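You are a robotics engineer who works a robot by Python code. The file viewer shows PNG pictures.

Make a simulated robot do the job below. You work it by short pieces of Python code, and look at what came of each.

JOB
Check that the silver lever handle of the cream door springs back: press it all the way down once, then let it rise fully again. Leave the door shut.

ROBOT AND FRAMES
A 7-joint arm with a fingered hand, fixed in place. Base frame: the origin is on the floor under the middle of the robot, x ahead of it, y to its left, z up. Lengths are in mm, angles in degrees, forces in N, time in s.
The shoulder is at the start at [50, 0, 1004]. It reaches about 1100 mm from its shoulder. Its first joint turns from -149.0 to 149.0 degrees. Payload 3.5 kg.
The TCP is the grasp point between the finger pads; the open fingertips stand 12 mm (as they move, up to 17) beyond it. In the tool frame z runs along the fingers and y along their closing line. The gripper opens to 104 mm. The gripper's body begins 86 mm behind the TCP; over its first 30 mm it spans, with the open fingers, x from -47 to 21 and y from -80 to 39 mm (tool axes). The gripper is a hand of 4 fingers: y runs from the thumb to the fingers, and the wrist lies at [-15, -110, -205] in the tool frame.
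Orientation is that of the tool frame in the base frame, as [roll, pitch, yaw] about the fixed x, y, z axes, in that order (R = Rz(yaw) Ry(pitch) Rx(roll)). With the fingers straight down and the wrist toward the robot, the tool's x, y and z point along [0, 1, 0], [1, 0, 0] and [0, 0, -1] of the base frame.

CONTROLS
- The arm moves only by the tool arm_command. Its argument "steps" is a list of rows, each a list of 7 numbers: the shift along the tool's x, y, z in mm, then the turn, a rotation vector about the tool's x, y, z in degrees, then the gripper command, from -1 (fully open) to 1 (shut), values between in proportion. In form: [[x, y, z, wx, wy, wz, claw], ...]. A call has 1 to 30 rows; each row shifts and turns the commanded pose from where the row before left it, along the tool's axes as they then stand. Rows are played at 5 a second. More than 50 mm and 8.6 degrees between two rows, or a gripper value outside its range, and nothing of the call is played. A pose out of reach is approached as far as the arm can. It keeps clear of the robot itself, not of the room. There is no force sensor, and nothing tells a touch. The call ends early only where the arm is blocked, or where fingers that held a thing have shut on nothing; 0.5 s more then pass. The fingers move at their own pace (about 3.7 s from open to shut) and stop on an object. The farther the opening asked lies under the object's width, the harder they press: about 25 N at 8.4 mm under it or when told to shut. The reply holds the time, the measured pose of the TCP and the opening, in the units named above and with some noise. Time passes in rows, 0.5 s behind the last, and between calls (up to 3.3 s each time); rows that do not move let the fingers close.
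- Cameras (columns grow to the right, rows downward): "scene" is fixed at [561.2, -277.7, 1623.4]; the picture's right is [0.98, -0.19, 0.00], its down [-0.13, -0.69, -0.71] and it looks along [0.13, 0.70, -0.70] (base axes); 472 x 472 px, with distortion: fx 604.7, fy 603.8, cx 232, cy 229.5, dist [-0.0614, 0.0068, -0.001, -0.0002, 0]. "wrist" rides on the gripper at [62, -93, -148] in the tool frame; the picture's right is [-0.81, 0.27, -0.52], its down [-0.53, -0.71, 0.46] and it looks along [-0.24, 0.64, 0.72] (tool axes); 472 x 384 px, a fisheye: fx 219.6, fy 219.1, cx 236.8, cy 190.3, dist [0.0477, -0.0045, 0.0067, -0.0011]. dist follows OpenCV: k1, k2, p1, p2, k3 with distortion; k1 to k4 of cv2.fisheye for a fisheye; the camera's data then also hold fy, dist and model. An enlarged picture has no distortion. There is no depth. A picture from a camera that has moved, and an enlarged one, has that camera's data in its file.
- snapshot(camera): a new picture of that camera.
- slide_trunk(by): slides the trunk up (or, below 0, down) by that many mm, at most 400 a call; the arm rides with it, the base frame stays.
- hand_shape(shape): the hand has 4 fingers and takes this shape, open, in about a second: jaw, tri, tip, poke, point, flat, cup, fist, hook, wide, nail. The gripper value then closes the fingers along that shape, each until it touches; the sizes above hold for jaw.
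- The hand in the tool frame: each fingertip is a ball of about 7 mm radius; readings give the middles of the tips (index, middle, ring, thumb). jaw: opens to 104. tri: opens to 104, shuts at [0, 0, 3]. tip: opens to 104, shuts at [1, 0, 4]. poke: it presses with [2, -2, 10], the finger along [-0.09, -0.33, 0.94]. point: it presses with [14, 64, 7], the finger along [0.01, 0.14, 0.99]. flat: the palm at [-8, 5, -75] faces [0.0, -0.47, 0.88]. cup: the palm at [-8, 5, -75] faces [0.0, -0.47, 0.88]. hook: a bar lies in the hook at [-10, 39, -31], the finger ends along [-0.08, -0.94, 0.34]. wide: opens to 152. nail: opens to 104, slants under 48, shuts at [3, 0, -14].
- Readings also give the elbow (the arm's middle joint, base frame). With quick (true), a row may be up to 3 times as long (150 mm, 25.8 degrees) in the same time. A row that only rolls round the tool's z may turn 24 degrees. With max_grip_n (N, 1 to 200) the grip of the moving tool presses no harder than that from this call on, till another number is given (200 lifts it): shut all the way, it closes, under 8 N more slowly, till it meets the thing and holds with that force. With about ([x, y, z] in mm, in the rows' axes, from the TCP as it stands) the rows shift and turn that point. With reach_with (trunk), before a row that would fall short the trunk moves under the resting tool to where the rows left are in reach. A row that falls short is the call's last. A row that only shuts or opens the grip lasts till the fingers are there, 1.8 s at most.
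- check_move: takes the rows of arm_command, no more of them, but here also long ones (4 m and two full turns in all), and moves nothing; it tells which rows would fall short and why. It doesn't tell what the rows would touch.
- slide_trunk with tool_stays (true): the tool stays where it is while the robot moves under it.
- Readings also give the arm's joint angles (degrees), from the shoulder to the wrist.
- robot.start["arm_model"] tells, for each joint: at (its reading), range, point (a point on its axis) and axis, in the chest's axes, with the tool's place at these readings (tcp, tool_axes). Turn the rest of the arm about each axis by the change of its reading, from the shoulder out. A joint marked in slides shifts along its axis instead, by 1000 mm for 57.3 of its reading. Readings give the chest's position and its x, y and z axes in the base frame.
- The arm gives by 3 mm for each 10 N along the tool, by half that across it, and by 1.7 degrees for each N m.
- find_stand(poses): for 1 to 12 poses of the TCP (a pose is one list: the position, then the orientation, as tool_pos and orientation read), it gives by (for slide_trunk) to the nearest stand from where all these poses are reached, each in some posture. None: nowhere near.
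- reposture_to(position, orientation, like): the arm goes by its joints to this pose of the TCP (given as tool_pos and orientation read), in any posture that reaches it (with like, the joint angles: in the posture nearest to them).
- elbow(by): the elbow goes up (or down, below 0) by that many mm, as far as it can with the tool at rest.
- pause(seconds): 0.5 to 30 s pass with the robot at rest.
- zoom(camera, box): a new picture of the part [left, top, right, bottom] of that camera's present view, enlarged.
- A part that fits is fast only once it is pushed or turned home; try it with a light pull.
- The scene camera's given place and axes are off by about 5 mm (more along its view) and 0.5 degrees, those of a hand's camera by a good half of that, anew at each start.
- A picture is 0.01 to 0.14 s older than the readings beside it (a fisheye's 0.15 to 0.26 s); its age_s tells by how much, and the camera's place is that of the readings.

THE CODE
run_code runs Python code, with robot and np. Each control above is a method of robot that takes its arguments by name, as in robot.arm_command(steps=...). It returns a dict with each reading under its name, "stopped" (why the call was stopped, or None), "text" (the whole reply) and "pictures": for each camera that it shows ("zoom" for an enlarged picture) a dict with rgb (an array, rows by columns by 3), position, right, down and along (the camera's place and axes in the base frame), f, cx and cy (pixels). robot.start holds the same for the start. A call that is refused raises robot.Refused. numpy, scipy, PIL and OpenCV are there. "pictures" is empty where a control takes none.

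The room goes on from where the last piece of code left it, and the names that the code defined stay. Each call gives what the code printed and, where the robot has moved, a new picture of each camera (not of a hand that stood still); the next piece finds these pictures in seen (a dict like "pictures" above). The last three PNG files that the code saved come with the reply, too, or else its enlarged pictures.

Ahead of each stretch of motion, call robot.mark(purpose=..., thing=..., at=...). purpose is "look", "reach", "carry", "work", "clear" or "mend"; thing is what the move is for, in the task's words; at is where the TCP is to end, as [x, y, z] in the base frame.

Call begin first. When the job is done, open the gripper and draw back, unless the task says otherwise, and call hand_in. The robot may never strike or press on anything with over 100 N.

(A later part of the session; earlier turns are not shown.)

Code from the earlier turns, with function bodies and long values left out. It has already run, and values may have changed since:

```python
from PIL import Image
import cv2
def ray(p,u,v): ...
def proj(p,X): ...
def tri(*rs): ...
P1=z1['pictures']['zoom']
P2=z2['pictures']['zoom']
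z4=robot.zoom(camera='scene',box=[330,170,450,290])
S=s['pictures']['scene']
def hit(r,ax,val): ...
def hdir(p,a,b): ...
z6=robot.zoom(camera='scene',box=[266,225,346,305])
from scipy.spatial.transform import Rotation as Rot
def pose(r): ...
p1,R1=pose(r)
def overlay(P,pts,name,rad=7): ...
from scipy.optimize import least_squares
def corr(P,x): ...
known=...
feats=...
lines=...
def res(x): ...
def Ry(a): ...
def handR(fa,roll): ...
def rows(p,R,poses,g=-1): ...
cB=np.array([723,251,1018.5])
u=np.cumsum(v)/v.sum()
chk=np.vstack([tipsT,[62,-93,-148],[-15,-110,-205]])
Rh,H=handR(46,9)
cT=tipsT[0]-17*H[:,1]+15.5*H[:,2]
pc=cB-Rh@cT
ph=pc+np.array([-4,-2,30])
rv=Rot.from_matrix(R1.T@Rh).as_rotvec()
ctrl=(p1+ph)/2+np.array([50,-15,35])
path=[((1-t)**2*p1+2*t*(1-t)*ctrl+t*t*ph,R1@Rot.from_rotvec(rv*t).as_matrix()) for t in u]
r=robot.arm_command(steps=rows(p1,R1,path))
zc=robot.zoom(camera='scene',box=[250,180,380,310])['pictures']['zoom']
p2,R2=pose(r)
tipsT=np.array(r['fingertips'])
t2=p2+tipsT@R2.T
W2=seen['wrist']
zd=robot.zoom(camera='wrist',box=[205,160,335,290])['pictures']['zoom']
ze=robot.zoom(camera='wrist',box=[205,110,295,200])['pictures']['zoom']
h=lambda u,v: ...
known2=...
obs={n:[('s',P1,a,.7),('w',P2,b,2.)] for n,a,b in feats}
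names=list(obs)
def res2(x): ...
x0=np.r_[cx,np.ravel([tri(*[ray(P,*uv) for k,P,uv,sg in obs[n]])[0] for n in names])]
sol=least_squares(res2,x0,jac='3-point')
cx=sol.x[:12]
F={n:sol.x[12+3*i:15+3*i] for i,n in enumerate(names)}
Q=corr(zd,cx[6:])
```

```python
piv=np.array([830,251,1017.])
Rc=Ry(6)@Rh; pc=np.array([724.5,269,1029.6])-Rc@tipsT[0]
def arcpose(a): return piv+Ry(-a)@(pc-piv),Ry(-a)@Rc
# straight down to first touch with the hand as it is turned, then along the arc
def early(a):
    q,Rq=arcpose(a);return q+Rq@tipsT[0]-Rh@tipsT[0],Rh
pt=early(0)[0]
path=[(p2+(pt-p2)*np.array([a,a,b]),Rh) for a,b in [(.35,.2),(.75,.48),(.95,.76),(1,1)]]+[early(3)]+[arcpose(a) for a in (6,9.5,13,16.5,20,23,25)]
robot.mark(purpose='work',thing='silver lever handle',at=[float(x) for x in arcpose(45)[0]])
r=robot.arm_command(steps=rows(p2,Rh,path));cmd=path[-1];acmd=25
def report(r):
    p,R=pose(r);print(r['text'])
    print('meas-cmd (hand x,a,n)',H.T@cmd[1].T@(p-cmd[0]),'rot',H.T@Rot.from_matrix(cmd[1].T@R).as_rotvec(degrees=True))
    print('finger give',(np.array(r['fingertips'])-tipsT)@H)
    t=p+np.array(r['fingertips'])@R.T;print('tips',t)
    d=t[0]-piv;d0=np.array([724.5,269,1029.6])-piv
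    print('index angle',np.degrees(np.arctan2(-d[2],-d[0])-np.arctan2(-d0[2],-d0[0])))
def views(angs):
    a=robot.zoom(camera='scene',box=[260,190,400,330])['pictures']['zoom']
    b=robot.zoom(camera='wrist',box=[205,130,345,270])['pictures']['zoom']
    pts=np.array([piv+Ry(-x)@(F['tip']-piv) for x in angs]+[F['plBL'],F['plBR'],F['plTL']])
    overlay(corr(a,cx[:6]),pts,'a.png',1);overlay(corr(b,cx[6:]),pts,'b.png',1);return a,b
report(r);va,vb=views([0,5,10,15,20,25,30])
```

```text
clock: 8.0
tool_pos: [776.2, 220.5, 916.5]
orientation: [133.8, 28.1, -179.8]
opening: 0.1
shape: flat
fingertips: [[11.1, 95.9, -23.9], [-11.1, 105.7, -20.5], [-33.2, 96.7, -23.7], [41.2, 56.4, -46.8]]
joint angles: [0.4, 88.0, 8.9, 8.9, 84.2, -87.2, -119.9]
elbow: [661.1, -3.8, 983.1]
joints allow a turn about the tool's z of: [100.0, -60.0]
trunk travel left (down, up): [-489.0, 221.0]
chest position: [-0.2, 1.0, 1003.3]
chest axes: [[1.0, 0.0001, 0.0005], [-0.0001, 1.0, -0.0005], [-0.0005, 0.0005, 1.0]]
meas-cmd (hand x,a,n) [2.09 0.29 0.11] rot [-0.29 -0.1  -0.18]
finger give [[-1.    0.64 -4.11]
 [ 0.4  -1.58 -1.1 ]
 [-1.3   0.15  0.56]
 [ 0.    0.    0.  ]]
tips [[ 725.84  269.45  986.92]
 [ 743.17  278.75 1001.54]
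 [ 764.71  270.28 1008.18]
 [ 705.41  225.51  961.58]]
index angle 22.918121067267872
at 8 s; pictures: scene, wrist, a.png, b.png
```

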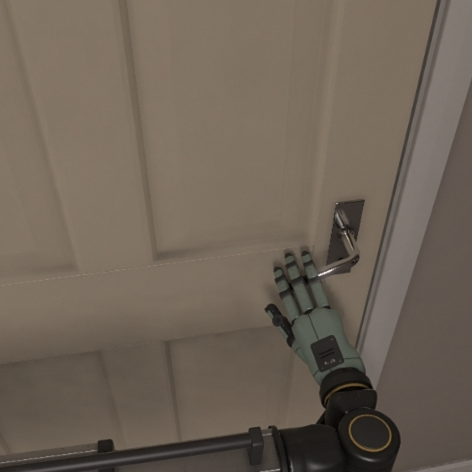

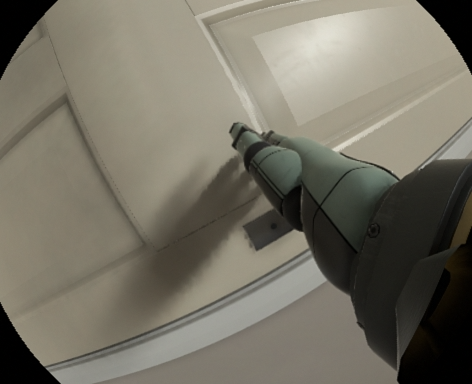

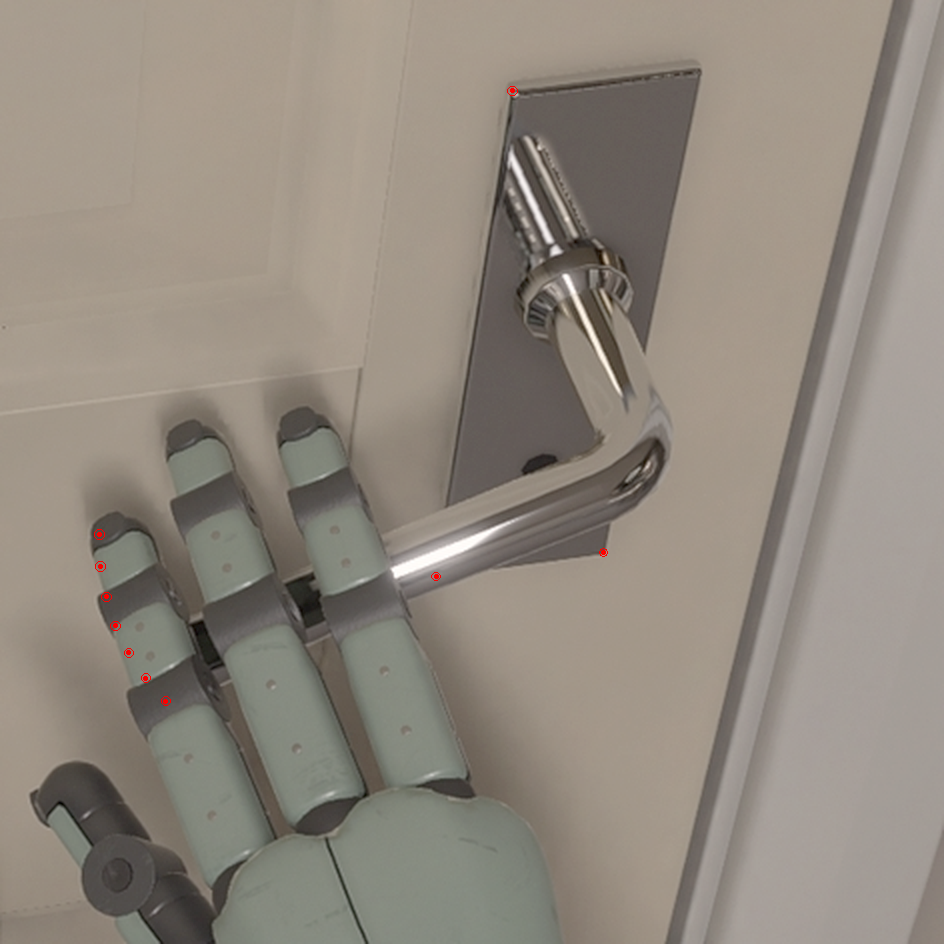

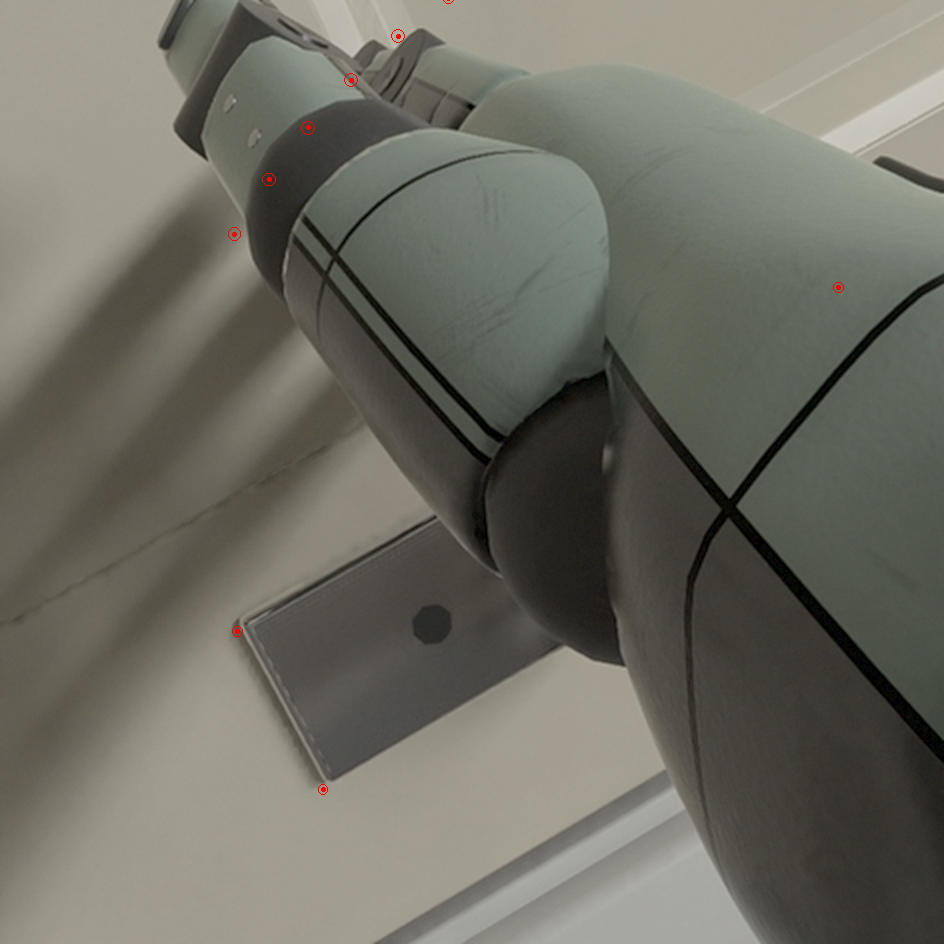

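```python
def edgeang(P,a,b):
    Q=corr(P,cx[:6]);n=np.cross(ray(Q,*h(*a))[1],ray(Q,*h(*b))[1]);d=np.cross(n,[0,1,0]);d*=np.sign(d[0])
    return np.degrees(np.arctan2(d[2],d[0]))
e0=edgeang(zc,(580,631),(735,617));print(e0,edgeang(va,(412,597),(610,520))-e0)
hist={25:va}
def go(angs):
    global cmd,acmd,r
    path=[arcpose(a) for a in angs]
    r=robot.arm_command(steps=rows(*cmd,path));cmd=path[-1];acmd=angs[-1];report(r)
def view1(angs):
    a=robot.zoom(camera='scene',box=[260,190,400,330])['pictures']['zoom']
    pts=np.array([piv+Ry(-x)@(F['tip']-piv) for x in angs]+[F['plBL'],F['plBR'],F['plTL']])
    overlay(corr(a,cx[:6]),pts,'a.png',1);hist[acmd]=a;return a
go([27,30,33,35,36]);va=view1([30,35,40])
```

```text
-4.003650571804022 25.18055289488737
clock: 9.7
tool_pos: [795.3, 222.4, 909.8]
orientation: [133.3, 39.3, 179.8]
opening: 0.1
shape: flat
fingertips: [[11.7, 96.6, -24.9], [-11.1, 105.7, -20.5], [-31.8, 96.7, -23.4], [41.2, 56.4, -46.8]]
joint angles: [0.3, 87.0, 9.2, 9.2, 85.3, -85.7, -132.0]
elbow: [669.5, -3.5, 972.9]
joints allow a turn about the tool's z of: [100.0, -50.0]
trunk travel left (down, up): [-489.0, 221.0]
chest position: [-0.3, 0.8, 1003.3]
chest axes: [[1.0, 0.0, 0.0006], [0.0, 1.0, -0.0003], [-0.0006, 0.0003, 1.0]]
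meas-cmd (hand x,a,n) [ 1.83  2.19 -1.9 ] rot [-0.57 -0.3   0.15]
finger give [[-0.4   0.4  -5.31]
 [ 0.4  -1.58 -1.1 ]
 [ 0.1   0.37  0.77]
 [ 0.    0.    0.  ]]
tips [[731.07 270.75 970.01]
 [746.46 280.14 987.24]
 [765.34 271.79 996.82]
 [717.11 227.29 940.31]]
index angle 32.21873208291594
at 10 s; pictures: scene, wrist, a.png
```

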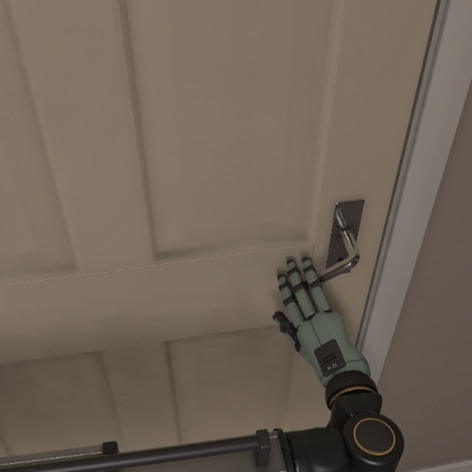

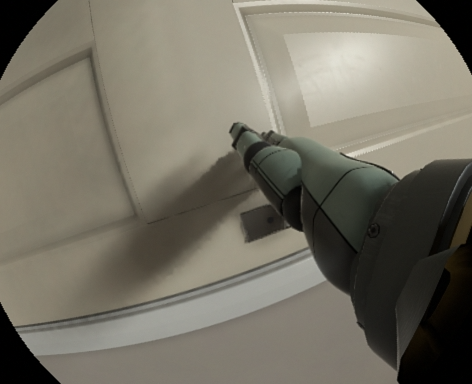

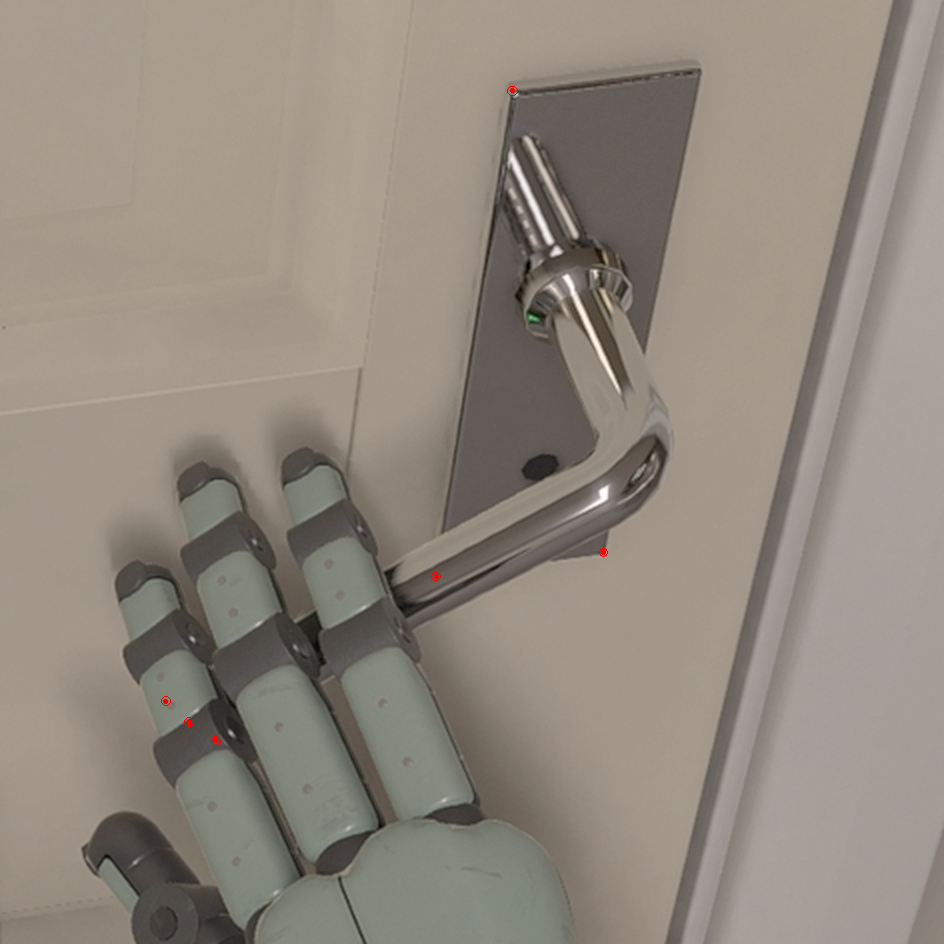

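```python
def lowedge(P,a0):
    # lower outline of the lever's inner part, searched near angle a0; returns its polar angle at r~45 and its slope
    Q=corr(P,cx[:6]);g=cv2.GaussianBlur(P['rgb'].astype(np.float32),(0,0),.7)[...,0]
    from scipy.ndimage import map_coordinates
    out=[]
    for rr in np.arange(44,58,2.):
        A=np.arange(a0-4,a0+24,.1)
        X=piv+np.stack([-rr*np.cos(np.radians(A)),0*A,-rr*np.sin(np.radians(A))],1)
        uv=proj(Q,X);val=map_coordinates(g,[uv[:,1],uv[:,0]],order=3);i=np.argmax(np.gradient(val))
        o,d=ray(Q,*uv[i])
        # lever angle for which this ray grazes a cylinder of radius 8 through the pivot
        B=np.arange(A[i]-30,A[i],.02);ax=np.stack([-np.cos(np.radians(B)),0*B,-np.sin(np.radians(B))],1)
        n=np.cross(ax,d);n/=np.linalg.norm(n,axis=1)[:,None]
        out.append(B[np.argmin(abs(abs(n@(o-piv))-8))])
    return np.array(out)
b0=lowedge(z6['pictures']['zoom'],-4);print(b0,lowedge(P1,-4));b0=np.median(b0)
print(edgeang(va,(416,628),(612,530))-e0)
for k,P in hist.items(): print(k,lowedge(P,k-6)-b0)
go([38,41,44,46]);va=view1([35,40,45]);print(lowedge(va,38)-b0)
```

```text
[-4.36 -8.68 -8.28 -8.02  2.98  2.82  2.52] [-9.22 -8.96 -8.56  3.02  2.7   2.34  2.24]
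33.90115475817583
25 [17.62 17.98 18.36 18.78 18.86 19.2  19.4 ]
36 [36.86 37.02 37.02 43.18 43.06 42.78 42.46]
clock: 11.1
tool_pos: [812.0, 222.1, 909.6]
orientation: [133.0, 49.1, 179.6]
opening: 0.1
shape: flat
fingertips: [[11.5, 97.2, -26.5], [-11.1, 105.7, -20.5], [-33.1, 99.3, -25.6], [41.2, 56.4, -46.8]]
joint angles: [0.3, 86.4, 9.4, 9.4, 86.3, -85.2, -142.4]
elbow: [677.4, -5.6, 964.6]
joints allow a turn about the tool's z of: [110.0, -40.0]
trunk travel left (down, up): [-489.0, 221.0]
chest position: [-0.9, -0.2, 1003.8]
chest axes: [[1.0, 0.0, 0.0013], [0.0, 1.0, -0.0003], [-0.0013, 0.0003, 1.0]]
meas-cmd (hand x,a,n) [ 0.27  1.89 -6.49] rot [-0.7  -0.1   0.26]
finger give [[-0.6  -0.33 -6.85]
 [ 0.4  -1.58 -1.1 ]
 [-1.2   0.59 -2.63]
 [ 0.    0.    0.  ]]
tips [[737.41 269.53 959.28]
 [750.67 279.62 977.76]
 [765.93 271.42 993.6 ]
 [729.75 226.91 926.36]]
index angle 38.746988685760584
[43.62 50.36 49.9  49.5  49.14 48.96 48.52]
at 11 s; pictures: scene, wrist, a.png
```

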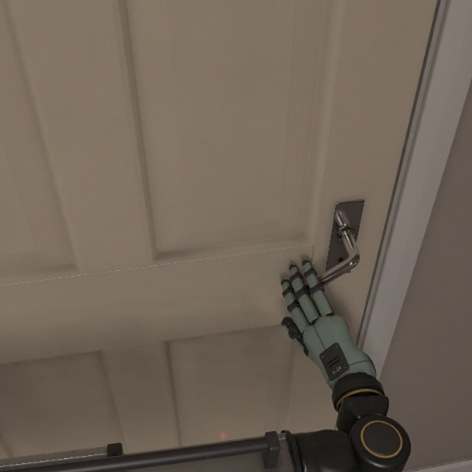

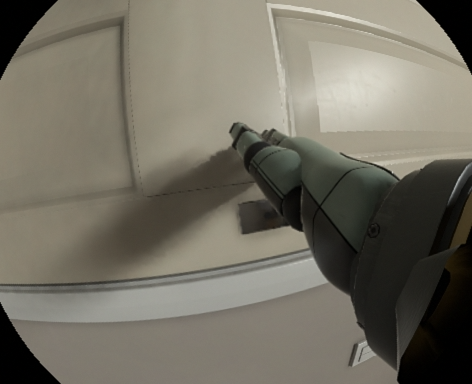

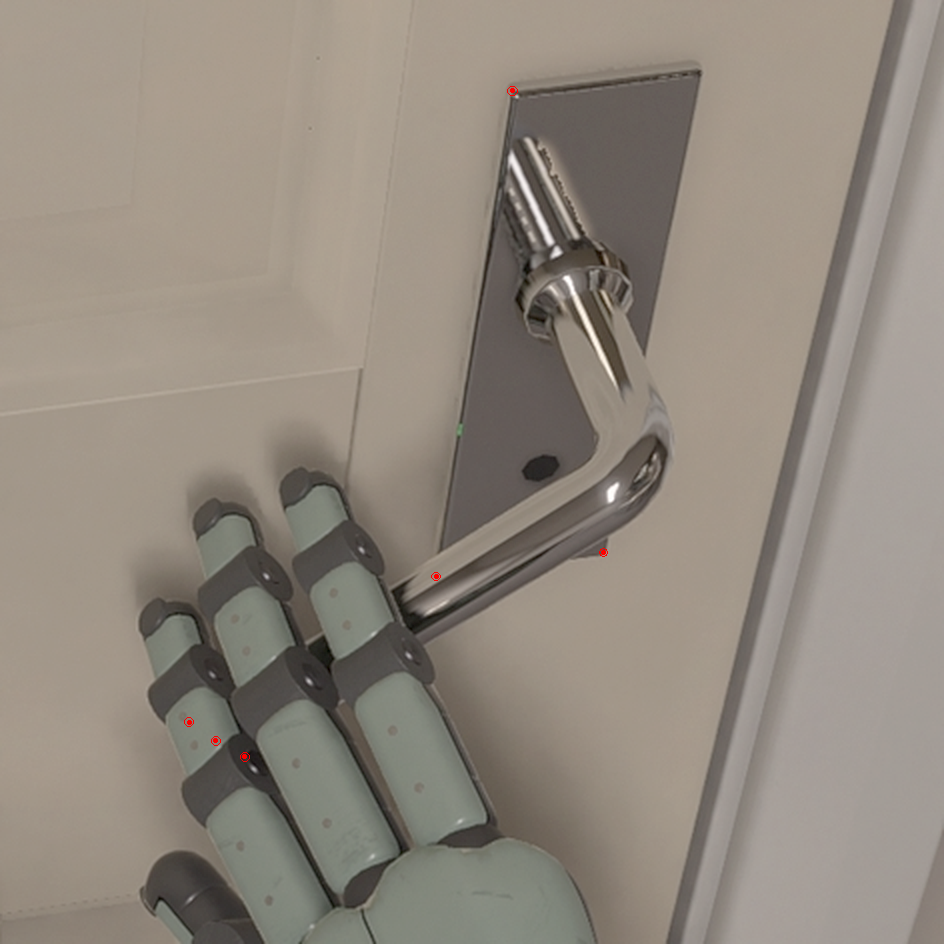

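```python
print(edgeang(va,(426,644),(612,536))-e0)
go([47.5,48.5]);va=view1([35,40,45]);print(lowedge(va,38)-lowedge(hist[46],38))
```

```text
39.66639405446097
clock: 12.2
tool_pos: [814.9, 221.6, 910.8]
orientation: [132.5, 51.3, 179.1]
opening: 0.1
shape: flat
fingertips: [[11.4, 98.2, -27.7], [-11.1, 105.7, -20.5], [-32.8, 98.9, -25.6], [41.2, 56.4, -46.8]]
joint angles: [0.4, 86.3, 9.5, 9.5, 86.9, -85.1, -144.8]
elbow: [676.4, -5.0, 961.1]
joints allow a turn about the tool's z of: [120.0, -40.0]
trunk travel left (down, up): [-489.0, 221.0]
chest position: [-0.9, 0.3, 1004.1]
chest axes: [[1.0, 0.0001, 0.002], [-0.0001, 1.0, -0.0003], [-0.002, 0.0002, 1.0]]
meas-cmd (hand x,a,n) [-0.08  1.39 -9.08] rot [-0.8   0.19  0.56]
finger give [[-0.7  -0.5  -8.41]
 [ 0.4  -1.58 -1.1 ]
 [-0.9   0.31 -2.34]
 [ 0.    0.    0.  ]]
tips [[737.39 268.74 958.87]
 [751.1  278.9  976.85]
 [765.76 270.32 992.8 ]
 [732.08 226.5  924.41]]
index angle 38.92708394452587
[-0.32 -0.42 -0.32 -0.22 -0.32 -0.64 -5.64]
at 12 s; pictures: scene, wrist, a.png
```

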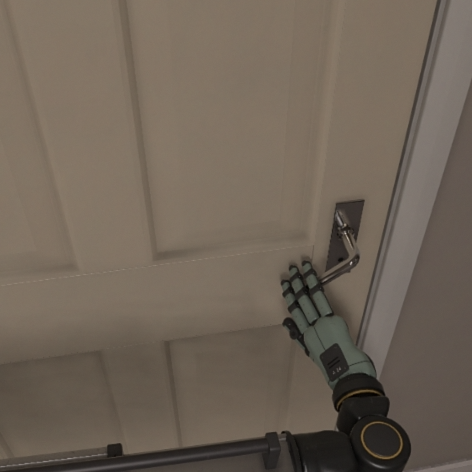

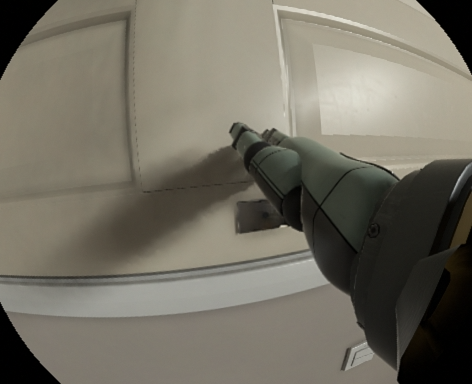

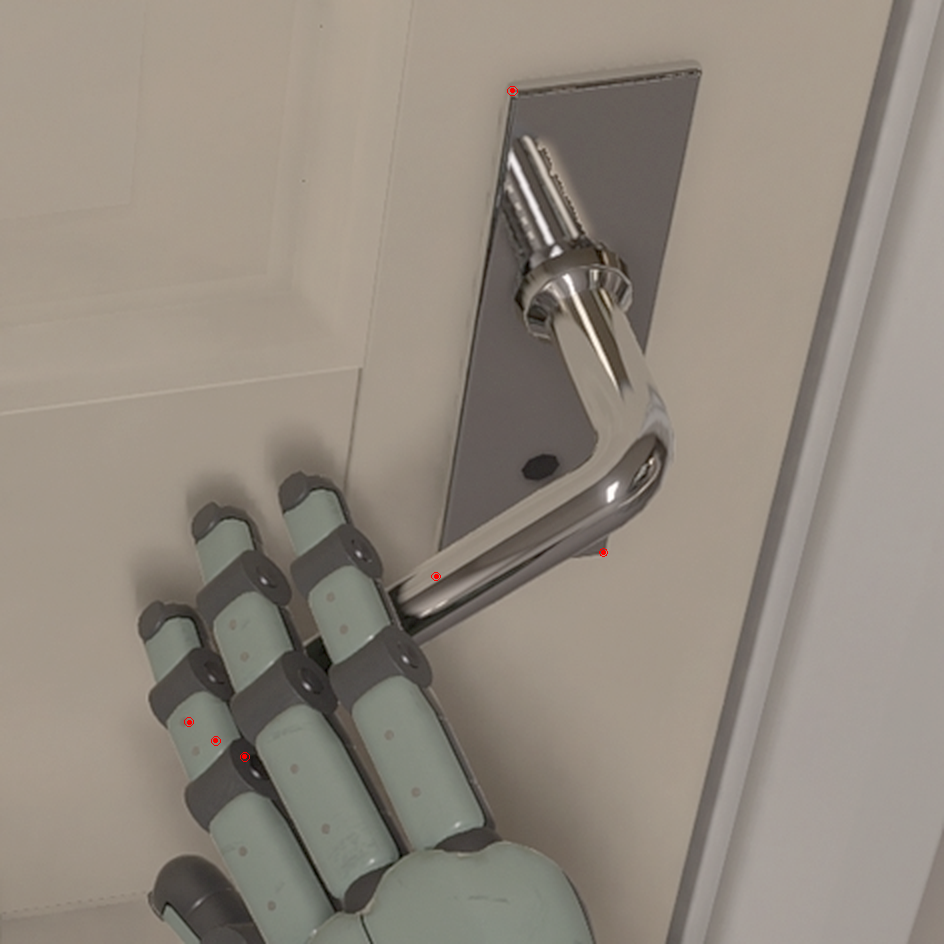

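```python
up=[arcpose(a) for a in (46,42,37.5,33,28.5,24,19.5,15,10.5,6)]+[early(2),early(-2),early(-6)]
robot.mark(purpose='work',thing='silver lever handle',at=[float(x) for x in up[-1][0]])
r=robot.arm_command(steps=rows(*cmd,up));cmd=up[-1]
away=[(cmd[0]+np.array(d,float),Rh) for d in [(-1,-3,7),(-4,-16,16),(-10,-40,23),(-17,-68,28),(-24,-96,31),(-28,-114,32),(-30,-120,32)]]
robot.mark(purpose='clear',thing='silver lever handle',at=[float(x) for x in away[-1][0]])
r=robot.arm_command(steps=rows(*cmd,away));cmd=away[-1];print(r['text'])
f1=robot.zoom(camera='scene',box=[260,180,380,300])['pictures']['zoom']
f2=robot.zoom(camera='scene',box=[330,170,450,290])['pictures']['zoom']
Image.fromarray(np.vstack([np.hstack([P1['rgb'],f1['rgb']]),np.hstack([z4['pictures']['zoom']['rgb'],f2['rgb']])])).save('a.png')
def shift(A,B,box):
    l,t,rr,b=box;g=lambda P:cv2.cvtColor(P['rgb'],cv2.COLOR_RGB2GRAY)
    m=cv2.matchTemplate(g(B)[t-12:b+12,l-12:rr+12],g(A)[t:b,l:rr],cv2.TM_CCOEFF_NORMED);_,v,_,loc=cv2.minMaxLoc(m);return np.array(loc)-12,round(v,3)
print('tip',shift(P1,f1,(40,315,130,390)),'plate',shift(P1,f1,(285,65,425,115)),'door edge',shift(z4['pictures']['zoom'],f2,(90,90,300,200)))
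```

```text
clock: 17.4
tool_pos: [718.2, 104.4, 993.3]
orientation: [133.6, 8.9, 180.0]
opening: 0.1
shape: flat
fingertips: [[12.1, 92.5, -21.5], [-11.1, 105.7, -20.5], [-33.0, 98.4, -23.5], [41.2, 56.4, -46.8]]
joint angles: [10.1, 94.4, 8.2, 8.2, 84.0, -99.6, -95.5]
elbow: [625.8, -99.0, 1050.9]
joints allow a turn about the tool's z of: [210.0, -30.0]
trunk travel left (down, up): [-489.0, 221.0]
chest position: [0.1, 0.7, 1003.3]
chest axes: [[1.0, 0.0, 0.0002], [0.0, 1.0, -0.0003], [-0.0002, 0.0003, 1.0]]
tip (array([-1,  0]), 0.884) plate (array([0, 0]), 0.999) door edge (array([0, 0]), 0.999)
at 17 s; pictures: scene, wrist, a.png
```

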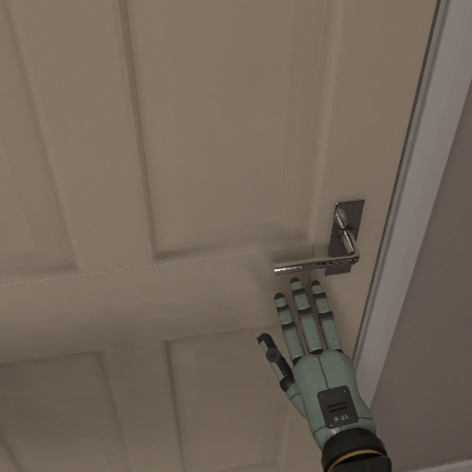

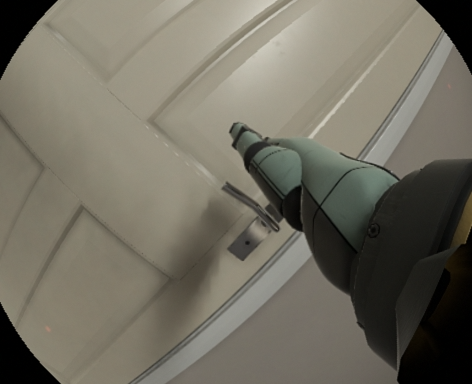

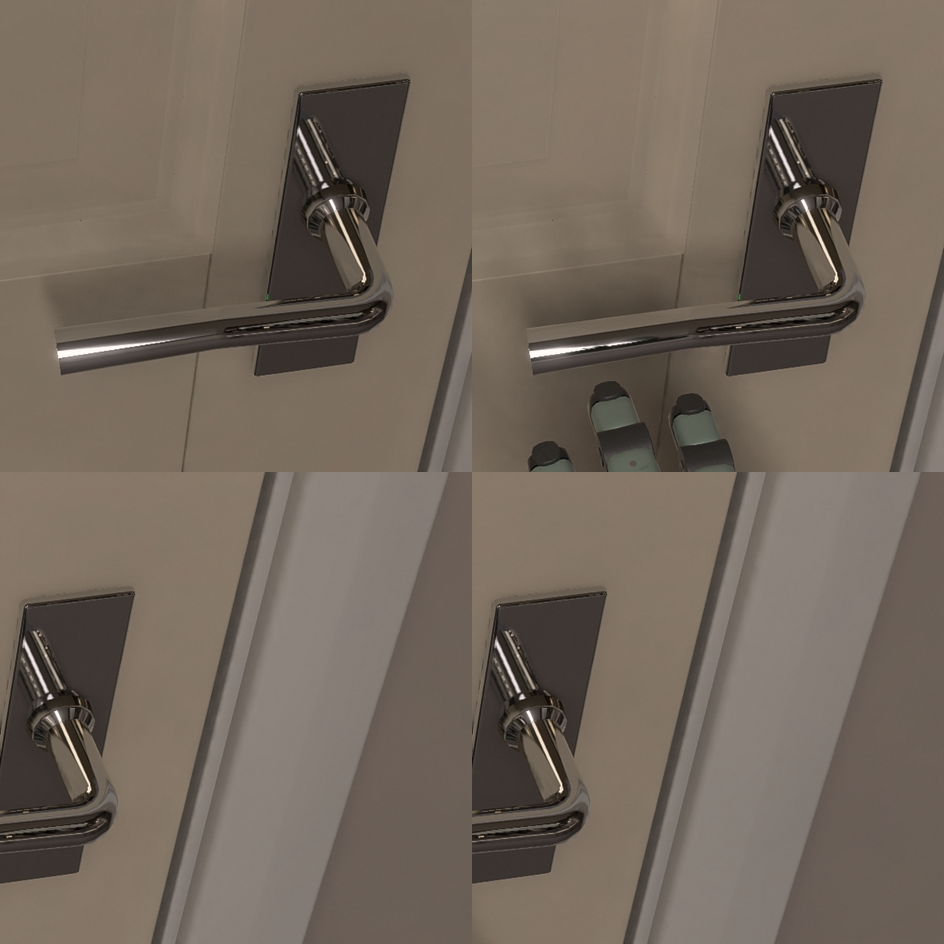

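Request:
hand_in()

```text
Handed in.
```

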